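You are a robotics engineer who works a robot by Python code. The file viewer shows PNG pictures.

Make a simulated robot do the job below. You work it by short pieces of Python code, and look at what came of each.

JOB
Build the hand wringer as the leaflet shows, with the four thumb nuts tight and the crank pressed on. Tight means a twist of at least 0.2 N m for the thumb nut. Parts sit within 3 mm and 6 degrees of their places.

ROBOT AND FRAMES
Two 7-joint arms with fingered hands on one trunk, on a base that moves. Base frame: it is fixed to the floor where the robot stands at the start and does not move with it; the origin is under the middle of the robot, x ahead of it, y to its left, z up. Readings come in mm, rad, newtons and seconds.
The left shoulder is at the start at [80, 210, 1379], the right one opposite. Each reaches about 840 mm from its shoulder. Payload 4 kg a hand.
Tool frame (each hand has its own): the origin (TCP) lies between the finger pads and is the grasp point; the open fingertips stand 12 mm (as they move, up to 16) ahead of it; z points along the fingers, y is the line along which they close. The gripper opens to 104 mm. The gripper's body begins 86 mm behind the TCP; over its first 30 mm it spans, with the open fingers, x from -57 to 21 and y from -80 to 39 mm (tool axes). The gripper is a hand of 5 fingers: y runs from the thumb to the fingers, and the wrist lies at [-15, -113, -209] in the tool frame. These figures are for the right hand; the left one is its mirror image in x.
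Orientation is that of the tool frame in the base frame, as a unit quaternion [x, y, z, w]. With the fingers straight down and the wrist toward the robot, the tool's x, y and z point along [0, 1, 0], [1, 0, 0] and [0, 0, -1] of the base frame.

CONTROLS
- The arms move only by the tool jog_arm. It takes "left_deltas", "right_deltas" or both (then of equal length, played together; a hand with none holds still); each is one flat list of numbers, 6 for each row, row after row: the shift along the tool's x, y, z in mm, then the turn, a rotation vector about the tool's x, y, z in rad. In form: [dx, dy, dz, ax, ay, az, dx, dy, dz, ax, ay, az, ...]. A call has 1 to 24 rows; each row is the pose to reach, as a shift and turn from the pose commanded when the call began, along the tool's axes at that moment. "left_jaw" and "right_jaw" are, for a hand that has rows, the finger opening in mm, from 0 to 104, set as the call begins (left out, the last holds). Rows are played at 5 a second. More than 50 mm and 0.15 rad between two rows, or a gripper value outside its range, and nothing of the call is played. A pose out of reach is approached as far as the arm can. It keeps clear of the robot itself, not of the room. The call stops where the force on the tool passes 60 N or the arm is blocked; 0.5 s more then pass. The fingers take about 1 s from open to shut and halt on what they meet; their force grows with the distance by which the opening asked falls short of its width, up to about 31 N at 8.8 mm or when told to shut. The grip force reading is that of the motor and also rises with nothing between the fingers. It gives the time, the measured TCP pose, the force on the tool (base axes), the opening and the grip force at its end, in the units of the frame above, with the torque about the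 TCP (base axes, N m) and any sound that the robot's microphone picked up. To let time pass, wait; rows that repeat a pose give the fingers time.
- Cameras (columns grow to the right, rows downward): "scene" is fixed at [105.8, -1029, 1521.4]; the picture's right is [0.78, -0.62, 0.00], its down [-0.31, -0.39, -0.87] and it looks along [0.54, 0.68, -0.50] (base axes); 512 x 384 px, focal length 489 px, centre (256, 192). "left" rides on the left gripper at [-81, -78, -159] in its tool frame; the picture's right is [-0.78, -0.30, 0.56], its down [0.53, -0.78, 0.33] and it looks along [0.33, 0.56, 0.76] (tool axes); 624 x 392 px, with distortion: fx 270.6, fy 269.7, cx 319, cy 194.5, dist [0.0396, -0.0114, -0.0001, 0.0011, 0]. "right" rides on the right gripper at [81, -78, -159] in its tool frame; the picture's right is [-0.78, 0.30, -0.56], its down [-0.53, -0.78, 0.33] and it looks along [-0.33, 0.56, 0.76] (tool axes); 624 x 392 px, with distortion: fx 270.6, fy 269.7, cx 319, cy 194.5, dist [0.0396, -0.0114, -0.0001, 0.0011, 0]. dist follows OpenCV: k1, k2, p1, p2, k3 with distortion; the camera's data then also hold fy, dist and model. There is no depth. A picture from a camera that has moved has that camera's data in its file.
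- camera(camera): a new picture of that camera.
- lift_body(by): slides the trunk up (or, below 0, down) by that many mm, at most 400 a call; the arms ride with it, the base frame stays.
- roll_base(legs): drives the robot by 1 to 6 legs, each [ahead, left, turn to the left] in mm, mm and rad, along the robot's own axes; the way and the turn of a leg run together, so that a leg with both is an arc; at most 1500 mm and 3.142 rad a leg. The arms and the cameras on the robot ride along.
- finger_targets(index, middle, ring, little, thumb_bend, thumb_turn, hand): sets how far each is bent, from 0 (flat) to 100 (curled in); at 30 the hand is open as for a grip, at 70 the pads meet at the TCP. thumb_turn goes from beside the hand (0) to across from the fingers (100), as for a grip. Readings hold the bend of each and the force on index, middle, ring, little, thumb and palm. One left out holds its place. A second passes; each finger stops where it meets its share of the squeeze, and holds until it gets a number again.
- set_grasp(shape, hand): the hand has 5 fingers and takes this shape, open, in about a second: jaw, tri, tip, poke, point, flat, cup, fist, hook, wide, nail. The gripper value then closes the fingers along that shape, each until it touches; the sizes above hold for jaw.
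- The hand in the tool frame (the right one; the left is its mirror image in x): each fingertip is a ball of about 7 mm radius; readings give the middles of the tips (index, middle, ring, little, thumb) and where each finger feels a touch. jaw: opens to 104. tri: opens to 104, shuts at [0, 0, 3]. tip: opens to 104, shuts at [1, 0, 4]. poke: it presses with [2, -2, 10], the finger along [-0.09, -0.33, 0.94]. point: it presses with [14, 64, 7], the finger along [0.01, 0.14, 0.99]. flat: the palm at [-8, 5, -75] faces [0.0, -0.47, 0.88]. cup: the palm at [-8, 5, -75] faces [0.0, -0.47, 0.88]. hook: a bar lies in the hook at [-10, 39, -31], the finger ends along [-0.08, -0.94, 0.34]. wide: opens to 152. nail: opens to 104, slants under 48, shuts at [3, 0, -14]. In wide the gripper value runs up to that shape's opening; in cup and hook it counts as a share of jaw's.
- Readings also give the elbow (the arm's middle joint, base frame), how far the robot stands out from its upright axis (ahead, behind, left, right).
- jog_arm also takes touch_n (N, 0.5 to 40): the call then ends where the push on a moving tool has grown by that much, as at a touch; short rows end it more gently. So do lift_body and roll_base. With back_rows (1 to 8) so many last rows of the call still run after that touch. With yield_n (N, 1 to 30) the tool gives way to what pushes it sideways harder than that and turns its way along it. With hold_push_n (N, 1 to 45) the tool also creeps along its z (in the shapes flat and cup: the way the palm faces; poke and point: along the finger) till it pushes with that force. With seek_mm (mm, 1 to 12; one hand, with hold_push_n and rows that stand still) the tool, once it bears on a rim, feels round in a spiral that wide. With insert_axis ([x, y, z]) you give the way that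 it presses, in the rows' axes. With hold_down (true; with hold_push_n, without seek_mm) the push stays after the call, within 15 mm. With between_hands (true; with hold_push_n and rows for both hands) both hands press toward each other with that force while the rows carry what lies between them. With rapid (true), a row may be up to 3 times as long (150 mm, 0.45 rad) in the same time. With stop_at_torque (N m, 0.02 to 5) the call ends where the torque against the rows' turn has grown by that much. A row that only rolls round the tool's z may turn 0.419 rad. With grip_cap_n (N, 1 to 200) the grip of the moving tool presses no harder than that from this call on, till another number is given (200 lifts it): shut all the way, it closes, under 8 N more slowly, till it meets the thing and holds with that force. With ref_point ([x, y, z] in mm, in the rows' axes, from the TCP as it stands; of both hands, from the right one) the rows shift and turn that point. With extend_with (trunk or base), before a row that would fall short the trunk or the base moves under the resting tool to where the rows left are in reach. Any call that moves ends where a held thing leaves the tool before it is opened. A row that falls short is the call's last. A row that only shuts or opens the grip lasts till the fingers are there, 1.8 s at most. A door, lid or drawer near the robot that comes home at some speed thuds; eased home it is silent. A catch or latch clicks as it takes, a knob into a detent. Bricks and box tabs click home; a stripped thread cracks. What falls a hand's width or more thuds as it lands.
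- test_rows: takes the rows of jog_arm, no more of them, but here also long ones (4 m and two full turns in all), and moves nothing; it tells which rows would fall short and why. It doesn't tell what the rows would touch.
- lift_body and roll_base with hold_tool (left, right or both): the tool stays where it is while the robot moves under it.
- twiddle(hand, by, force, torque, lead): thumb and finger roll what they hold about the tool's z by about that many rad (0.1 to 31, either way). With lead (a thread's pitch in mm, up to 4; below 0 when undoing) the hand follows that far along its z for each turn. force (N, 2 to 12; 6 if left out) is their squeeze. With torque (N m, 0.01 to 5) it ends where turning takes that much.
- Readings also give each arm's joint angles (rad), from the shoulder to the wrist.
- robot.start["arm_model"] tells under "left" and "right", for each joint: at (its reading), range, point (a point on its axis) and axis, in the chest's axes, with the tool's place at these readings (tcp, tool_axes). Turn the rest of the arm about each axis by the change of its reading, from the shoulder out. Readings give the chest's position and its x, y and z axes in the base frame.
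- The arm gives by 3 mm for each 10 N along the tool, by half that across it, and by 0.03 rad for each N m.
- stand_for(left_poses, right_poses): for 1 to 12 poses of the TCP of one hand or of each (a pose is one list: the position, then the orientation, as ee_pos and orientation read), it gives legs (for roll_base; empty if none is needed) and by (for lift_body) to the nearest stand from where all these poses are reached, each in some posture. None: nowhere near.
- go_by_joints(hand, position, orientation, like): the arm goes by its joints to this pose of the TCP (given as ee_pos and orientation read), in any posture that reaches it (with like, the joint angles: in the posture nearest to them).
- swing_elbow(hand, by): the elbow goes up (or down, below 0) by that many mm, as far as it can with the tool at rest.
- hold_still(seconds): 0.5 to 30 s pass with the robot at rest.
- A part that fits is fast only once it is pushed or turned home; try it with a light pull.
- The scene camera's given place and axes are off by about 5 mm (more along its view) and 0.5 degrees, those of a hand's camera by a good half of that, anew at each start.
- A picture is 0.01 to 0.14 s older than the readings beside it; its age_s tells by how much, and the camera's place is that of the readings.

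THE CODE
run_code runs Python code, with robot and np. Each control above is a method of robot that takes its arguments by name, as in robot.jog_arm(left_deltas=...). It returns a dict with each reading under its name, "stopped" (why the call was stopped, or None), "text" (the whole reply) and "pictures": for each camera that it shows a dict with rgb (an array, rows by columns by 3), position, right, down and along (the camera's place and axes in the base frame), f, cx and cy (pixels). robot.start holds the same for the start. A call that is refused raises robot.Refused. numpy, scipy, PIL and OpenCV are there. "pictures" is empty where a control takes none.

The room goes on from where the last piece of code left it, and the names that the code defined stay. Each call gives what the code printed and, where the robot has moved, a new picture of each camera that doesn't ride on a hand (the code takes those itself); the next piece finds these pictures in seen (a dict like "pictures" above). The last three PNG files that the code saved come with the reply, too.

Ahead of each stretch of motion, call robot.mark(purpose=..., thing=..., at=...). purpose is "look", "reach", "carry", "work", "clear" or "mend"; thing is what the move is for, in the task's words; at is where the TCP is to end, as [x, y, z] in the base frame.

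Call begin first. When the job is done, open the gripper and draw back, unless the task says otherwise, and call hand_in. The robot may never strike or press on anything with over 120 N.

Request:
begin()

```text
The code runs in /workdir/runs/start0.
clock: 0.0
left_ee_pos: [493.4, 7.1, 1109.9]
left_orientation: [0.707, 0.707, 0.0, -0.001]
left_ft_force: [0.6, 0.2, 0.0]
left_wrist_torque: [0.02, 0.02, 0.01]
left_grip_width: 103.7
left_gripper_force: 0.0
left_shape: jaw
left_bend: [30.0, 30.0, 30.0, 30.0, 30.0, 97.0]
left_finger forces: [0.0, 0.0, 0.1, 0.0, 0.0, 0.0]
left_fingertips: [[-5.9, 58.1, 2.9], [11.1, 58.7, 3.5], [27.3, 60.0, -0.9], [43.2, 56.4, -18.4], [0.0, -58.9, 1.9]]
left_joint angles: [-0.679, 0.538, 0.154, 1.737, -0.386, -1.674, 0.365]
left_elbow: [184.3, 121.8, 1113.6]
right_ee_pos: [322.7, -373.3, 1122.1]
right_orientation: [0.707, 0.707, 0.0, -0.001]
right_ft_force: [0.2, -0.4, 0.6]
right_wrist_torque: [-0.01, 0.01, 0.01]
right_grip_width: 103.5
right_gripper_force: 0.1
right_shape: jaw
right_bend: [30.0, 30.0, 30.0, 30.0, 30.0, 97.0]
right_finger forces: [0.1, 0.1, 0.0, 0.1, 0.0, 0.1]
right_fingertips: [[6.1, 57.9, 3.5], [-10.8, 58.8, 4.1], [-27.9, 59.4, -0.3], [-42.7, 57.3, -18.5], [-0.2, -58.3, 2.1]]
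right_joint angles: [0.85, 0.237, 0.103, 2.248, 0.548, -2.011, -0.597]
right_elbow: [114.1, -247.1, 1080.9]
trunk travel left (down, up): [-754.0, 86.0]
robot x, y, heading: [3.7, -3.4, -0.001]
stands out: [570.0, 270.0, 299.0, 437.0]
chest position: [1.1, -1.2, 1378.8]
chest axes: [[1.0, 0.0, -0.0019], [0.0, 1.0, 0.001], [0.0019, -0.001, 1.0]]
at 0 s; pictures: scene
```

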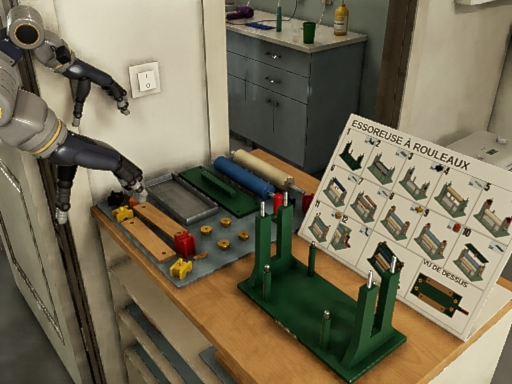

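```python
from PIL import Image
import cv2
print(robot.start.keys())
print(robot.start['arm_model'])
for c in ['scene','left','right']:
    r=robot.camera(camera=c)
    p=r['pictures'][c]
    print(c,{k:v for k,v in p.items() if k!='rgb'})
    im=Image.fromarray(p['rgb'])
    im.resize((im.width*3,im.height*3),Image.LANCZOS).save(c+'.png')
```

```text
dict_keys(['stopped', 'text', 'clock', 'left_ee_pos', 'left_orientation', 'left_ft_force', 'left_wrist_torque', 'left_grip_width', 'left_gripper_force', 'left_shape', 'left_bend', 'left_finger forces', 'left_fingertips', 'left_joint angles', 'left_elbow', 'right_ee_pos', 'right_orientation', 'right_ft_force', 'right_wrist_torque', 'right_grip_width', 'right_gripper_force', 'right_shape', 'right_bend', 'right_finger forces', 'right_fingertips', 'right_joint angles', 'right_elbow', 'trunk travel left (down, up)', 'robot x, y, heading', 'stands out', 'chest position', 'chest axes', 'pictures', 'arm_model'])
{'left': {'at': [-0.67911, 0.53826, 0.15307, 1.7373, -0.38659, -1.67429, 0.36512], 'range': [[-1.8675, 1.8675], [-1.15192, 2.16421], [-2.56563, 2.56563], [0.03491, 2.56563], [-2.86234, 2.86234], [-2.00713, 2.00713], [-3.00197, 3.00197]], 'point': [[77.3, 211.4, 70.0], [77.4, 211.3, 0.0], [113.5, 182.3, -77.1], [182.5, 122.8, -267.4], [237.2, 96.4, -190.4], [375.5, 24.1, -59.1], [417.8, 24.0, -114.9]], 'axis': [[-0.0019, 0.001, 1.0], [-0.6281, -0.7781, -0.0004], [-0.4005, 0.3228, 0.8576], [-0.5191, -0.8511, 0.078], [-0.6782, 0.3547, -0.6436], [-0.2847, -0.9342, -0.2148], [-0.6037, 0.0007, 0.7972]], 'slides': [False, False, False, False, False, False, False], 'tcp': [489.5, 8.9, -268.0], 'tool_axes': [[0.0, 1.0, -0.0008], [1.0, 0.0, 0.0024], [0.0024, -0.0008, -1.0]]}, 'right': {'at': [0.8498, 0.23702, 0.10315, 2.24729, 0.54716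, -2.01097, -0.59708], 'range': [[-1.8675, 1.8675], [-1.15192, 2.16421], [-2.56563, 2.56563], [0.03491, 2.56563], [-2.86234, 2.86234], [-2.00713, 2.00713], [-3.00197, 3.00197]], 'point': [[77.3, -208.6, 70.4], [77.4, -208.7, 0.4], [91.5, -224.6, -87.0], [113.3, -246.0, -295.7], [136.3, -282.1, -207.5], [205.4, -385.7, -46.0], [247.7, -385.8, -101.8]], 'axis': [[0.0019, -0.001, -1.0], [-0.7512, -0.6601, -0.0008], [0.1568, -0.1774, -0.9716], [-0.8132, -0.5814, -0.0251], [0.3388, -0.5081, 0.7919], [-0.4482, -0.8272, -0.339], [0.604, -0.0007, -0.797]], 'slides': [False, False, False, False, False, False, False], 'tcp': [319.5, -370.9, -254.9], 'tool_axes': [[0.0002, 1.0, -0.0007], [1.0, -0.0002, 0.0027], [0.0027, -0.0007, -1.0]]}}
scene {'position': array([  105.8, -1029. ,  1521.4]), 'right': array([ 0.7823, -0.6229,  0.    ]), 'down': array([-0.3117, -0.3915, -0.8658]), 'along': array([ 0.5393,  0.6773, -0.5004]), 'f': 488.8, 'cx': 256.0, 'cy': 192.0, 'age_s': 0.072}
left {'position': array([ 415.9,  -74.9, 1268.2]), 'right': array([-0.2961, -0.7766, -0.556 ]), 'down': array([-0.7775,  0.5342, -0.3319]), 'along': array([ 0.5548,  0.334 , -0.762 ]), 'f': 270.6, 'cx': 319.0, 'cy': 194.5, 'fy': 269.7, 'dist': array([ 0.0396, -0.0114, -0.0001,  0.0011,  0.    ]), 'model': 'radial', 'age_s': 0.094}
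right {'position': array([ 245.6, -291.8, 1281.6]), 'right': array([ 0.2964, -0.7763,  0.5564]), 'down': array([-0.7773, -0.5345, -0.3317]), 'along': array([ 0.5549, -0.3342, -0.7619]), 'f': 270.6, 'cx': 319.0, 'cy': 194.5, 'fy': 269.7, 'dist': array([ 0.0396, -0.0114, -0.0001,  0.0011,  0.    ]), 'model': 'radial', 'age_s': 0.083}
at 0 s; pictures: scene.png, left.png, right.png
```

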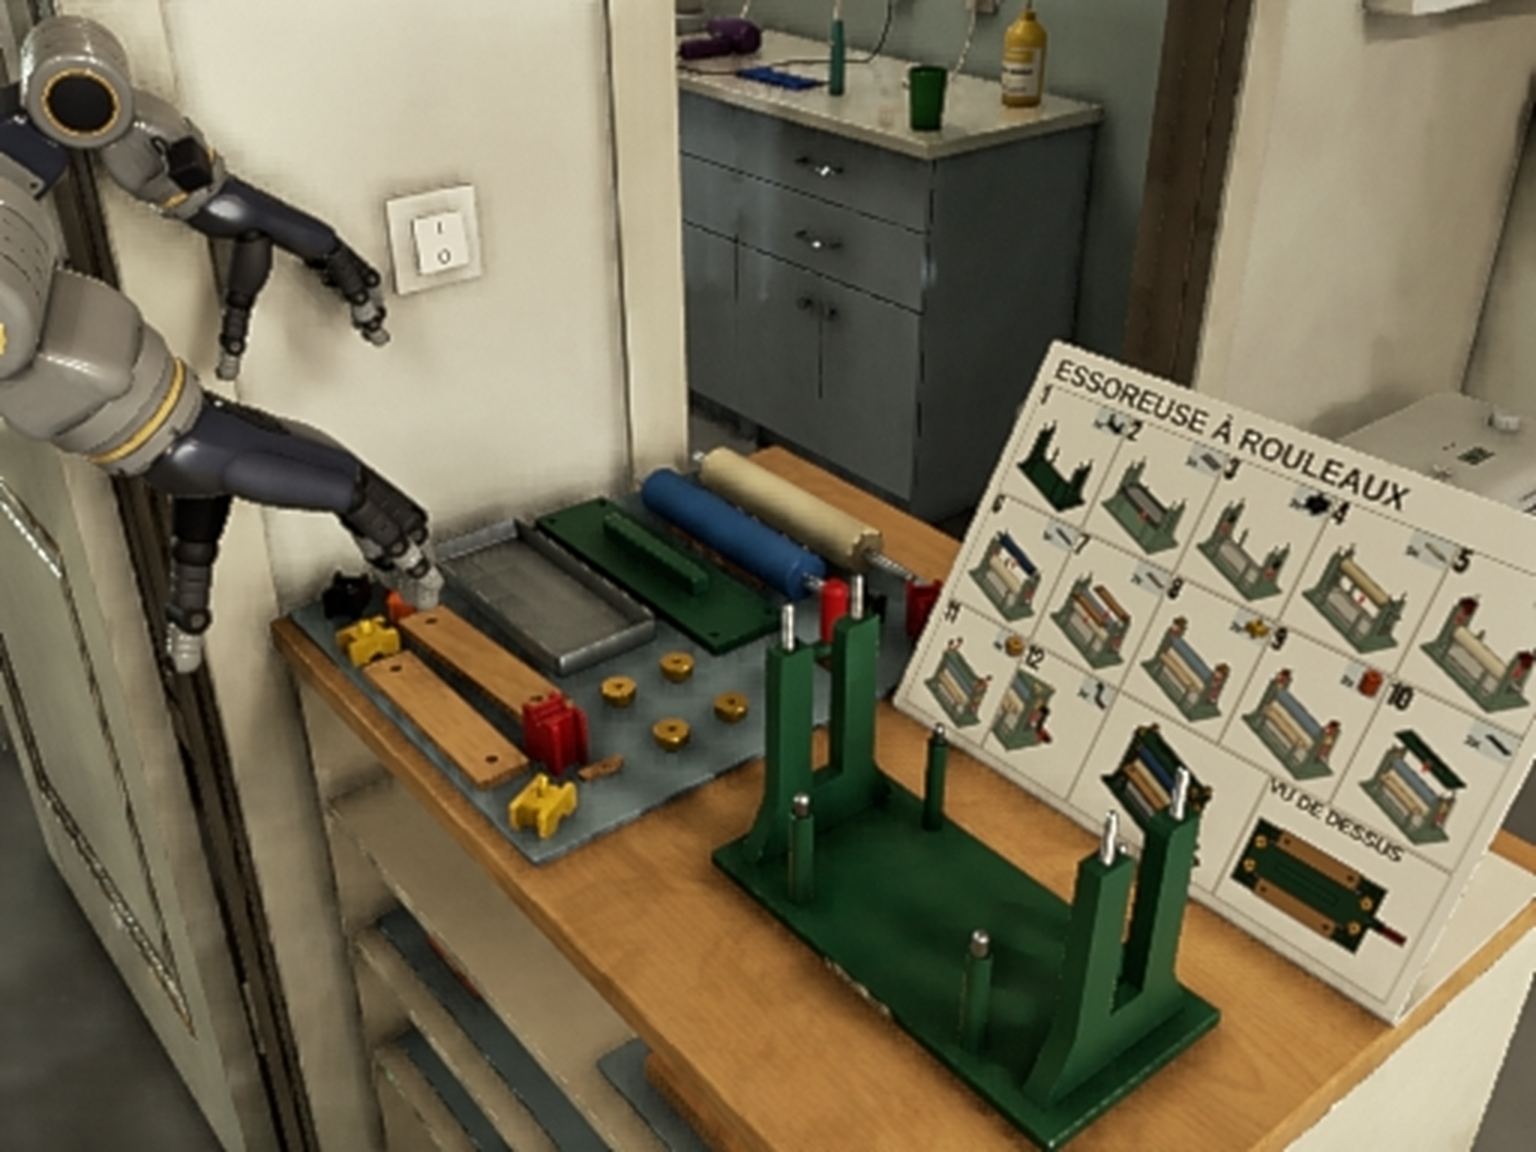

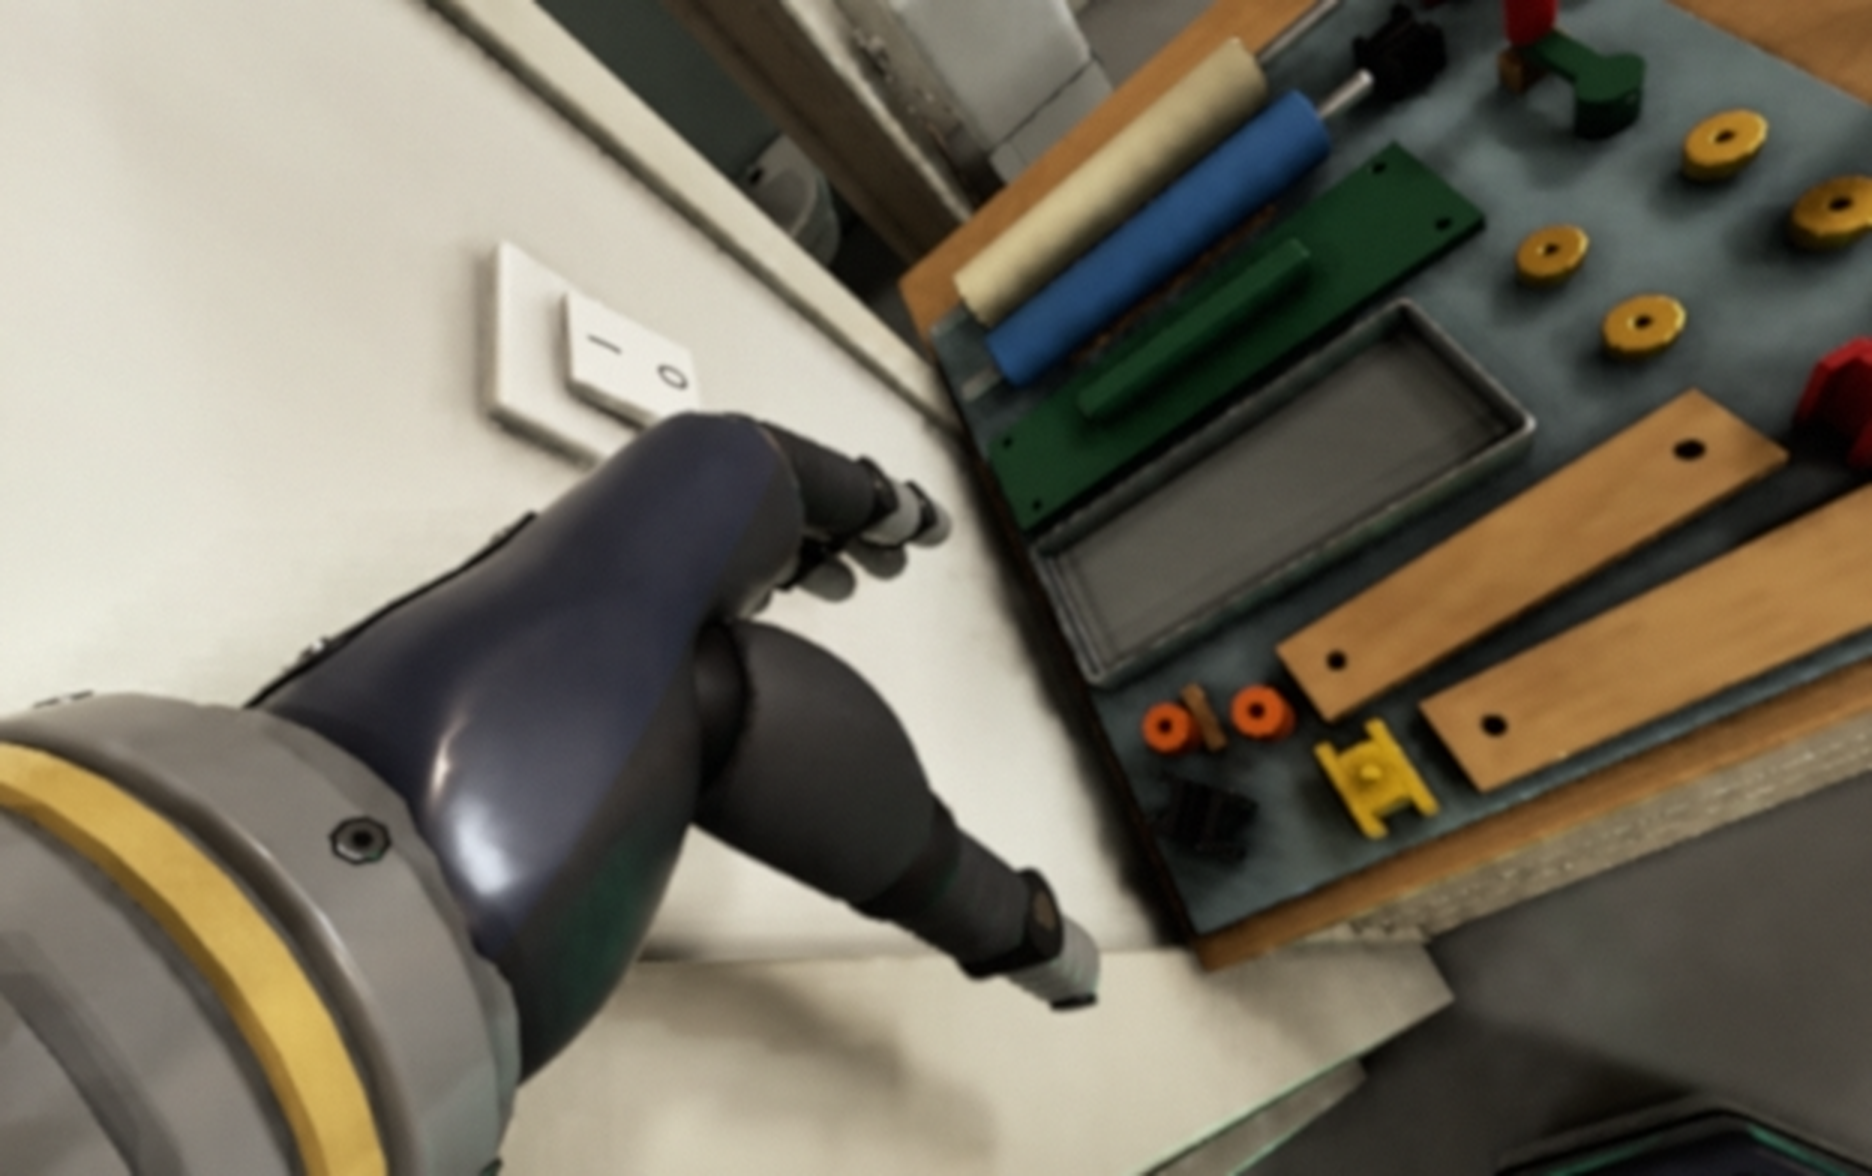

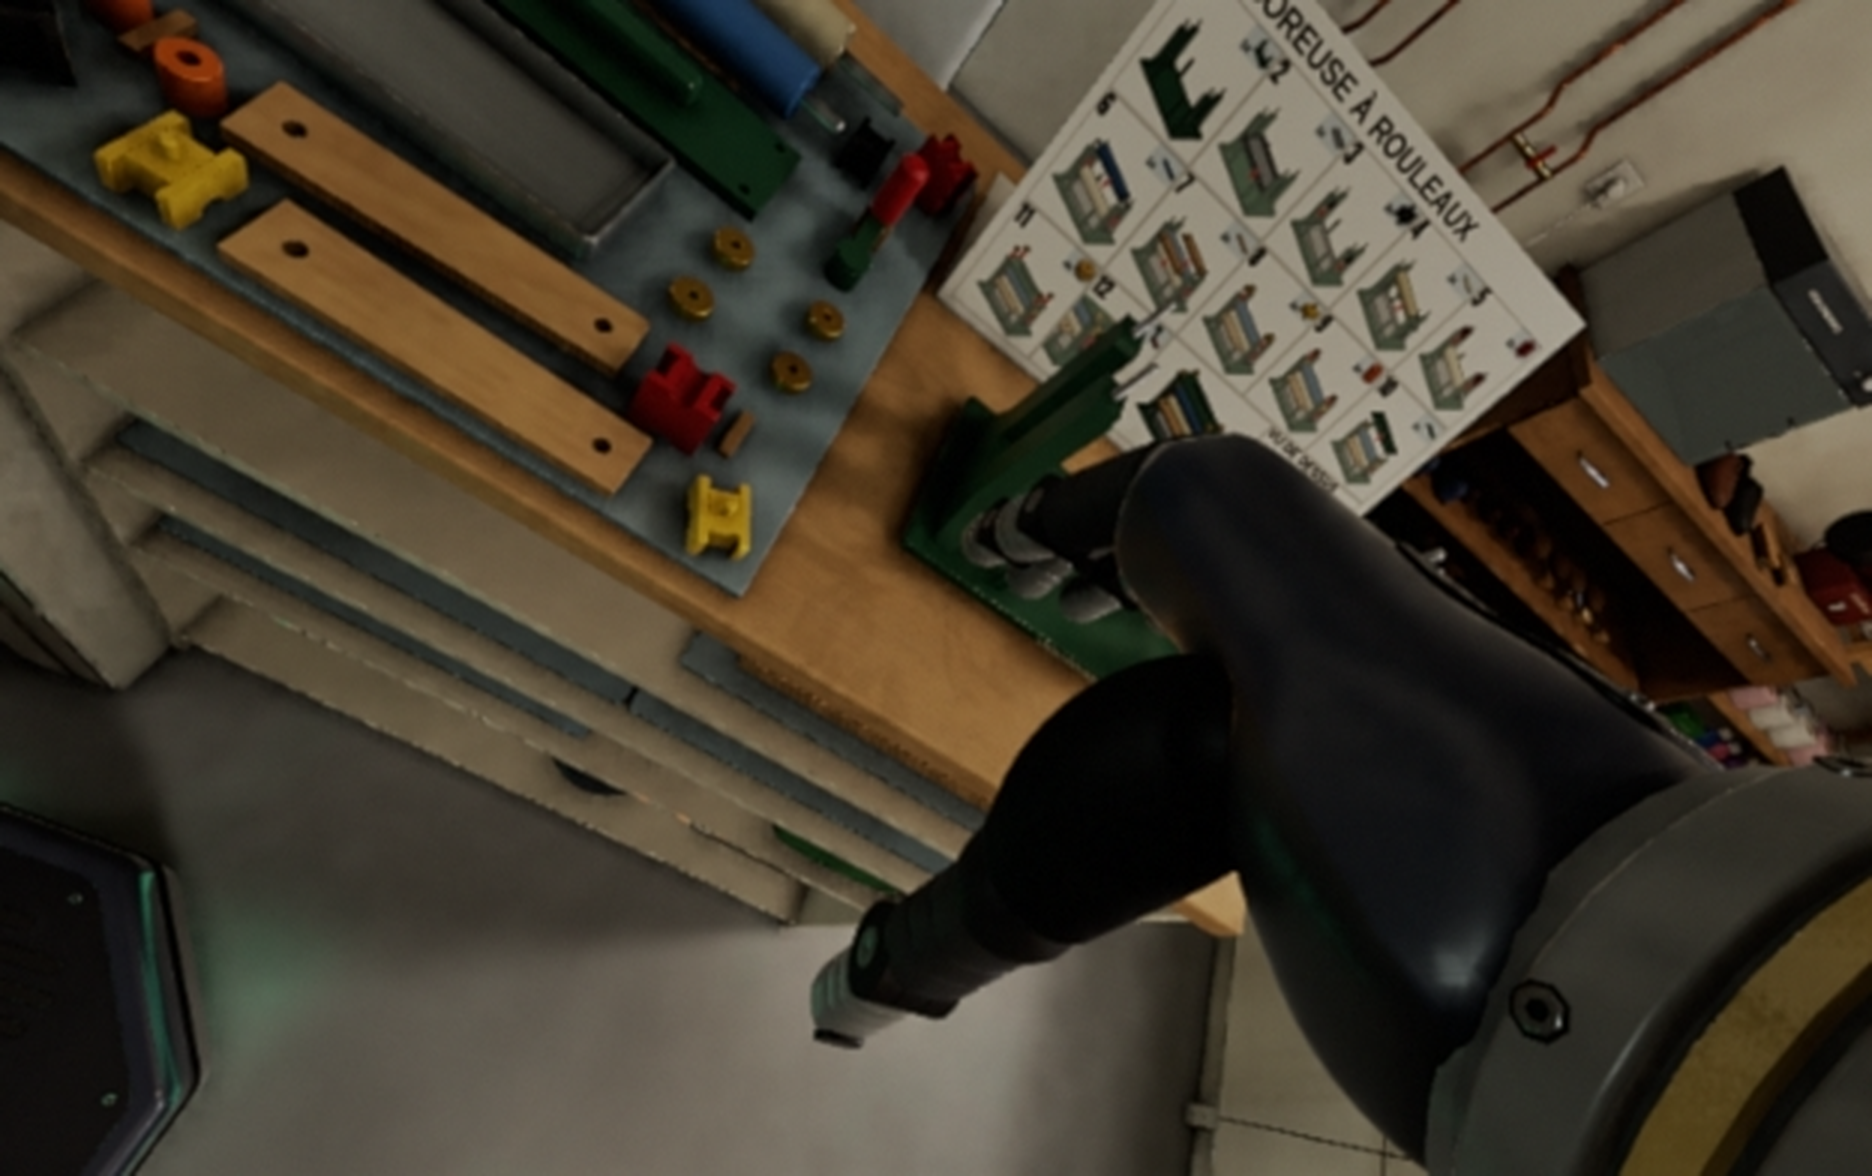

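```python
from scipy.spatial.transform import Rotation as Rot, Slerp
P={}
def snap(c,name=None,save=True,s=3):
    r=robot.camera(camera=c); p=r['pictures'][c]
    p['state']={k:v for k,v in r.items() if k not in('pictures','text')}
    P[name or c]=p
    if save:
        im=Image.fromarray(p['rgb']); im.resize((im.width*s,im.height*s),Image.LANCZOS).save((name or c)+'.png')
    return p
def Kof(p):
    K=np.array([[p['f'],0,p['cx']],[0,p.get('fy',p['f']),p['cy']],[0,0,1.]])
    return K,np.array(p.get('dist',np.zeros(5)),float)
def Rof(p): return np.array([p['right'],p['down'],p['along']],float)
def ray(p,uv):
    K,d=Kof(p); x=cv2.undistortPoints(np.array(uv,float).reshape(-1,1,2),K,d).reshape(2)
    v=Rof(p).T@np.array([x[0],x[1],1]); return v/np.linalg.norm(v)
def proj(p,X):
    K,d=Kof(p); X=np.atleast_2d(np.array(X,float)); Xc=(X-p['position'])@Rof(p).T
    uv,_=cv2.projectPoints(Xc,np.zeros(3),np.zeros(3),K,d); return uv.reshape(-1,2)
def onz(p,uv,z):
    v=ray(p,uv); return p['position']+v*(z-p['position'][2])/v[2]
def tri(*obs):
    A=np.zeros((3,3));b=np.zeros(3)
    for p,uv in obs:
        v=ray(p,uv);M=np.eye(3)-np.outer(v,v);A+=M;b+=M@p['position']
    X=np.linalg.solve(A,b)
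    return X.round(1),[np.round(proj(p,X)[0]-uv,1) for p,uv in obs]
def s3(u,v,s=3): return ((u+.5)/s-.5,(v+.5)/s-.5)
def crop(p,u0,v0,u1,v1,s=8,name='crop.png',gamma=1.0,grid=10):
    a=p['rgb'][v0:v1,u0:u1]
    a=(255*(a/255.)**gamma).astype(np.uint8)
    a=cv2.resize(a,None,fx=s,fy=s,interpolation=cv2.INTER_CUBIC)
    if grid:
        for u in range((u0//grid+1)*grid,u1,grid):
            x=int((u-u0+.5)*s); cv2.line(a,(x,0),(x,8),(255,255,0),1); cv2.putText(a,str(u),(x-12,20),0,.4,(255,255,0),1)
        for v in range((v0//grid+1)*grid,v1,grid):
            y=int((v-v0+.5)*s); cv2.line(a,(0,y),(8,y),(255,255,0),1); cv2.putText(a,str(v),(10,y+4),0,.4,(255,255,0),1)
    Image.fromarray(a).save(name)
S0=snap('scene','S0',False);L0=snap('left','L0',False);R0=snap('right','R0',False)
crop(S0,295,105,512,345,7,'a.png',grid=0)
crop(R0,305,0,535,180,7,'b.png',gamma=.7,grid=0)
for n,a,b,c in [('nut1',(678,662),(1551,250),(733,243)),('nut2',(618,686),(1643,321),(692,295)),('nut3',(731,702),(1725,136),(826,316)),('nut4',(671,729),(1841,204),(791,368)),('b1R',(538,699),(1690,449),(603,325)),('b1L',(431,622),(1337,660),(294,128)),('b2L',(396,668),(1494,724),(296,249))]:
    print(n,tri((S0,s3(*a)),(L0,s3(*b)),(R0,s3(*c))), tri((L0,s3(*b)),(R0,s3(*c))))
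```

```text
nut1 (array([ 651.5, -236. ,  890.6]), [array([ 1.8, -0.4]), array([4. , 2.5]), array([-1. , -2.5])]) (array([ 663.9, -239.1,  878. ]), [array([-0. ,  1.8]), array([ 1.1, -0.5])])
nut2 (array([ 597.1, -236. ,  891. ]), [array([ 2.4, -0.4]), array([5.6, 3.5]), array([-1.3, -3. ])]) (array([ 609.9, -239.8,  876. ]), [array([-0.1,  2.2]), array([ 1.4, -0.6])])
nut3 (array([ 651.6, -304.7,  890.2]), [array([ 1.9, -0.5]), array([5.1, 2.5]), array([-1. , -2.4])]) (array([ 664.7, -310.3,  877.1]), [array([-0.1,  2. ]), array([ 1. , -0.5])])
nut4 (array([ 597.6, -304.3,  889.7]), [array([ 2.3, -0.6]), array([6. , 3.4]), array([-1. , -2.3])]) (array([ 608.9, -309.8,  877.1]), [array([-0.2,  2.3]), array([ 1.2, -0.6])])
b1R (array([ 541.5, -212.6,  890.5]), [array([ 2.7, -0.5]), array([5.9, 4.3]), array([-1.6, -2.7])]) (array([ 551.6, -215.4,  877.2]), [array([-0.1,  2.1]), array([ 1.5, -0.5])])
b1L (array([530.6, -66.8, 892.9]), [array([ 3.5, -0.7]), array([4.4, 5.5]), array([-2.8, -3.3])]) (array([542.2, -64.3, 877.9]), [array([-0.1,  1.9]), array([ 2.2, -0.2])])
b2L (array([ 482.1, -100.9,  884.7]), [array([ 3.8, -0.3]), array([5.4, 6.5]), array([-2.8, -3.3])]) (array([ 491.7, -100.1,  869.5]), [array([-0.1,  2.2]), array([ 2.4, -0.3])])
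at 0 s; pictures: a.png, b.png
```

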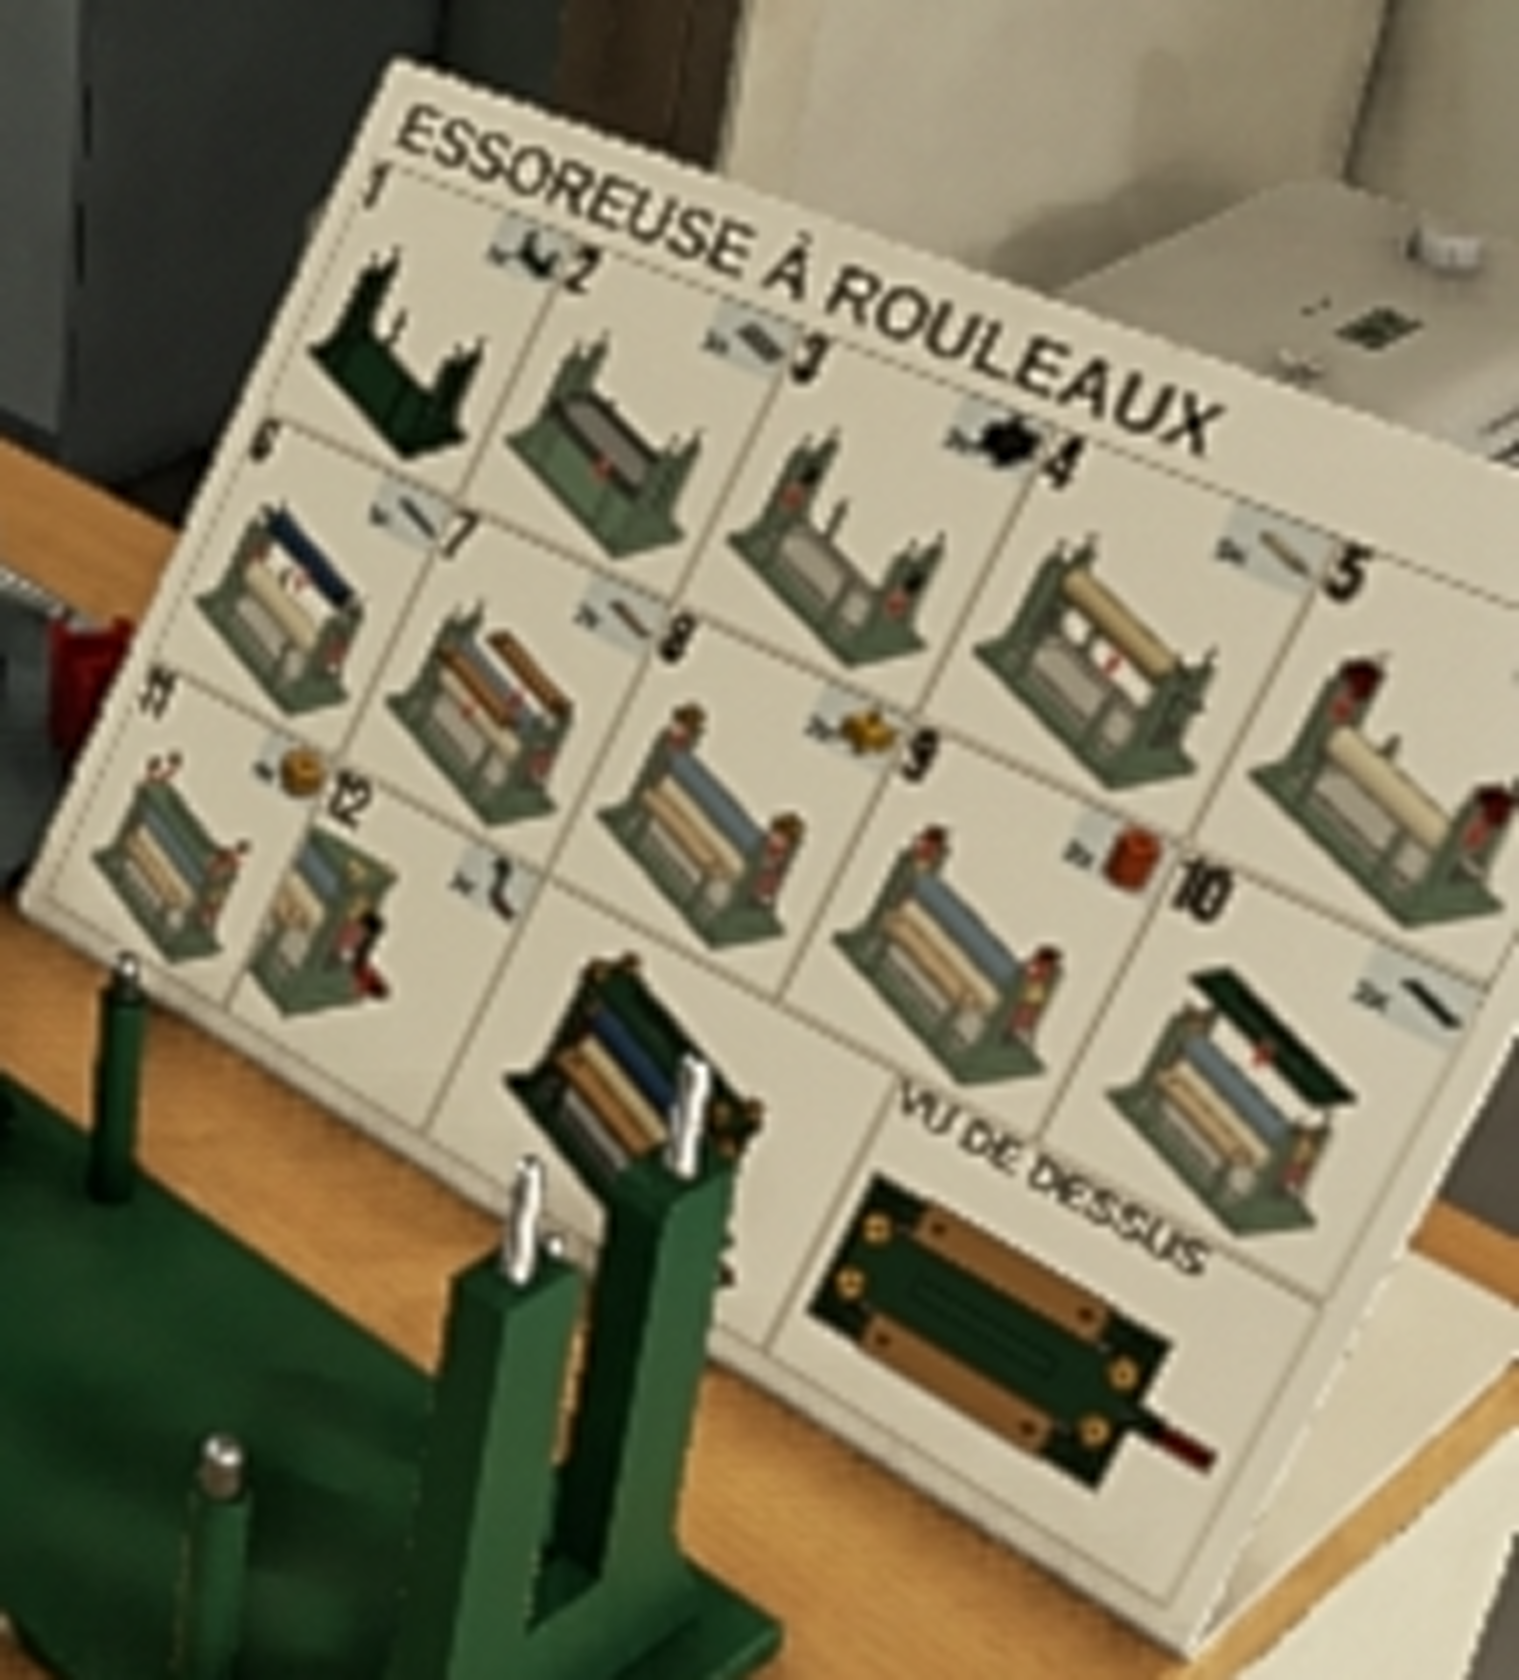

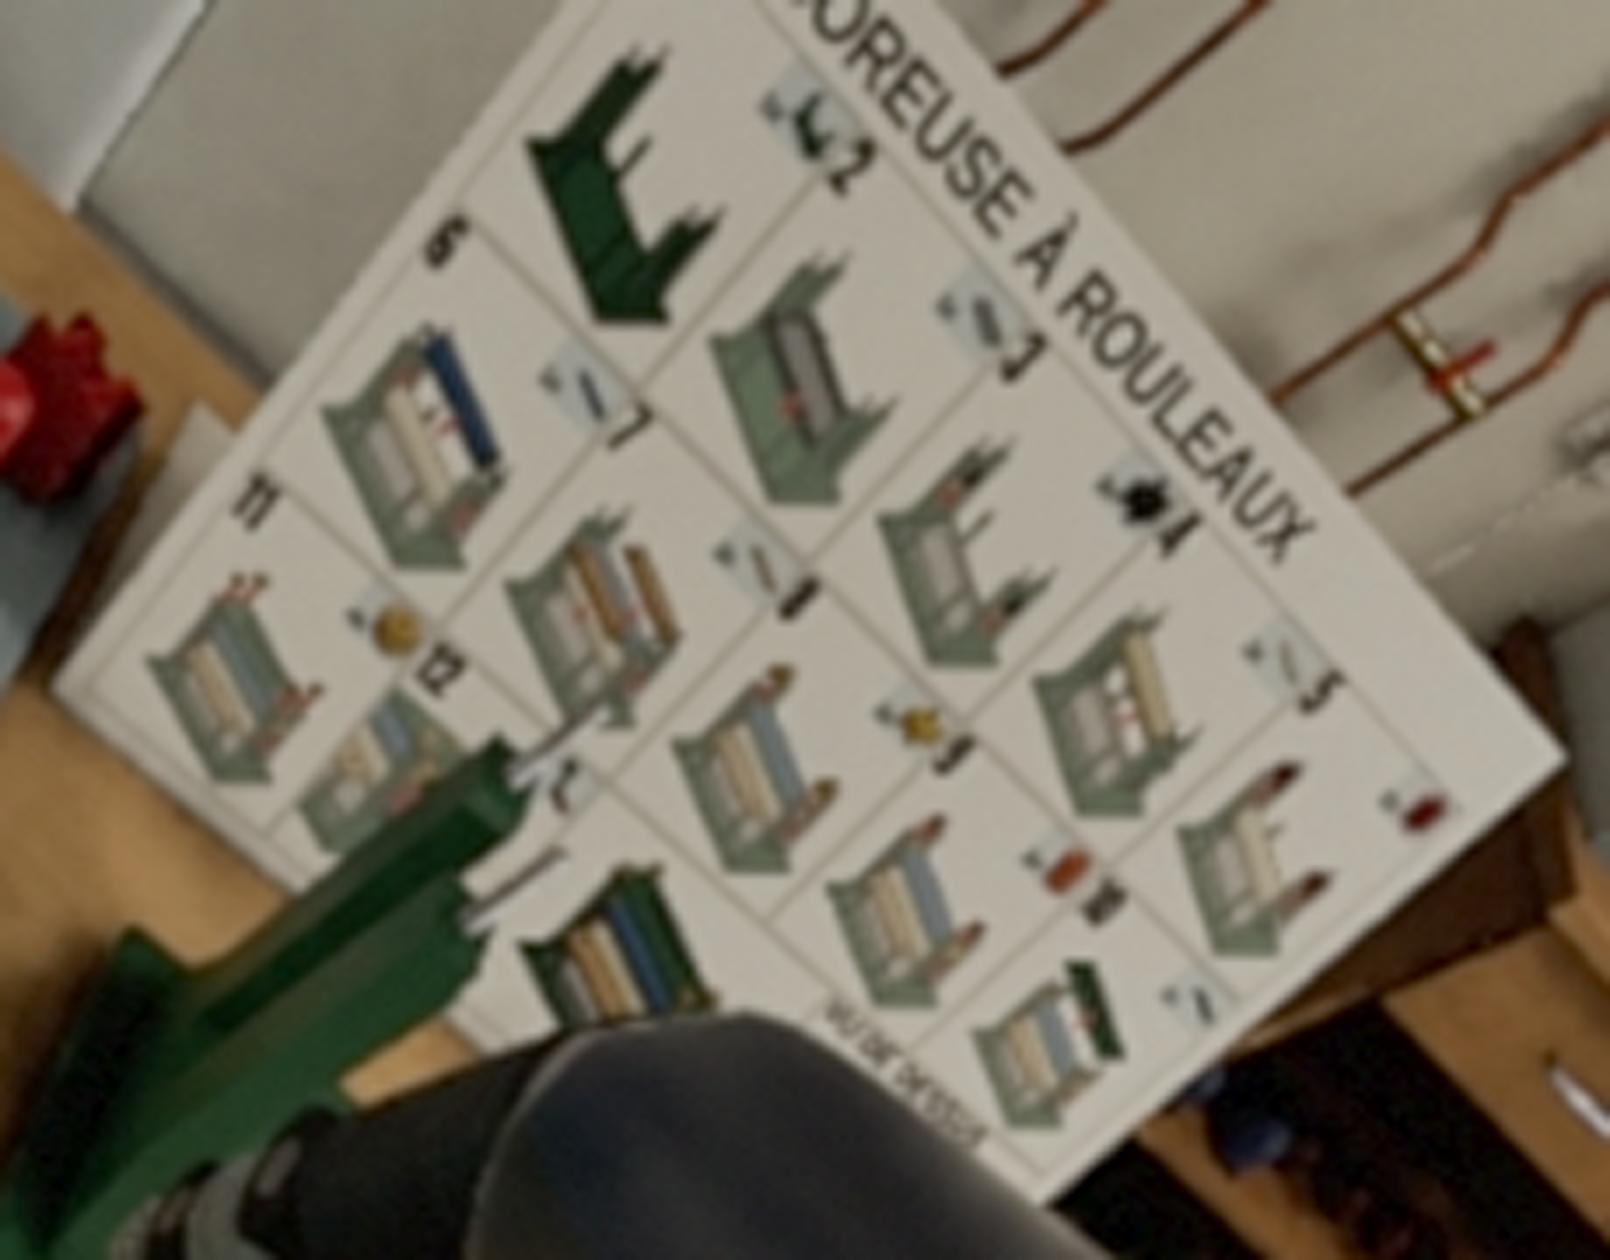

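```python
crop(S0,230,180,415,384,8,'a.png',gamma=.7)
crop(S0,90,140,320,295,7,'b.png',gamma=.7)
crop(R0,190,0,390,210,8,'c.png',gamma=.6)
```

```text
at 0 s; pictures: a.png, b.png, c.png
```

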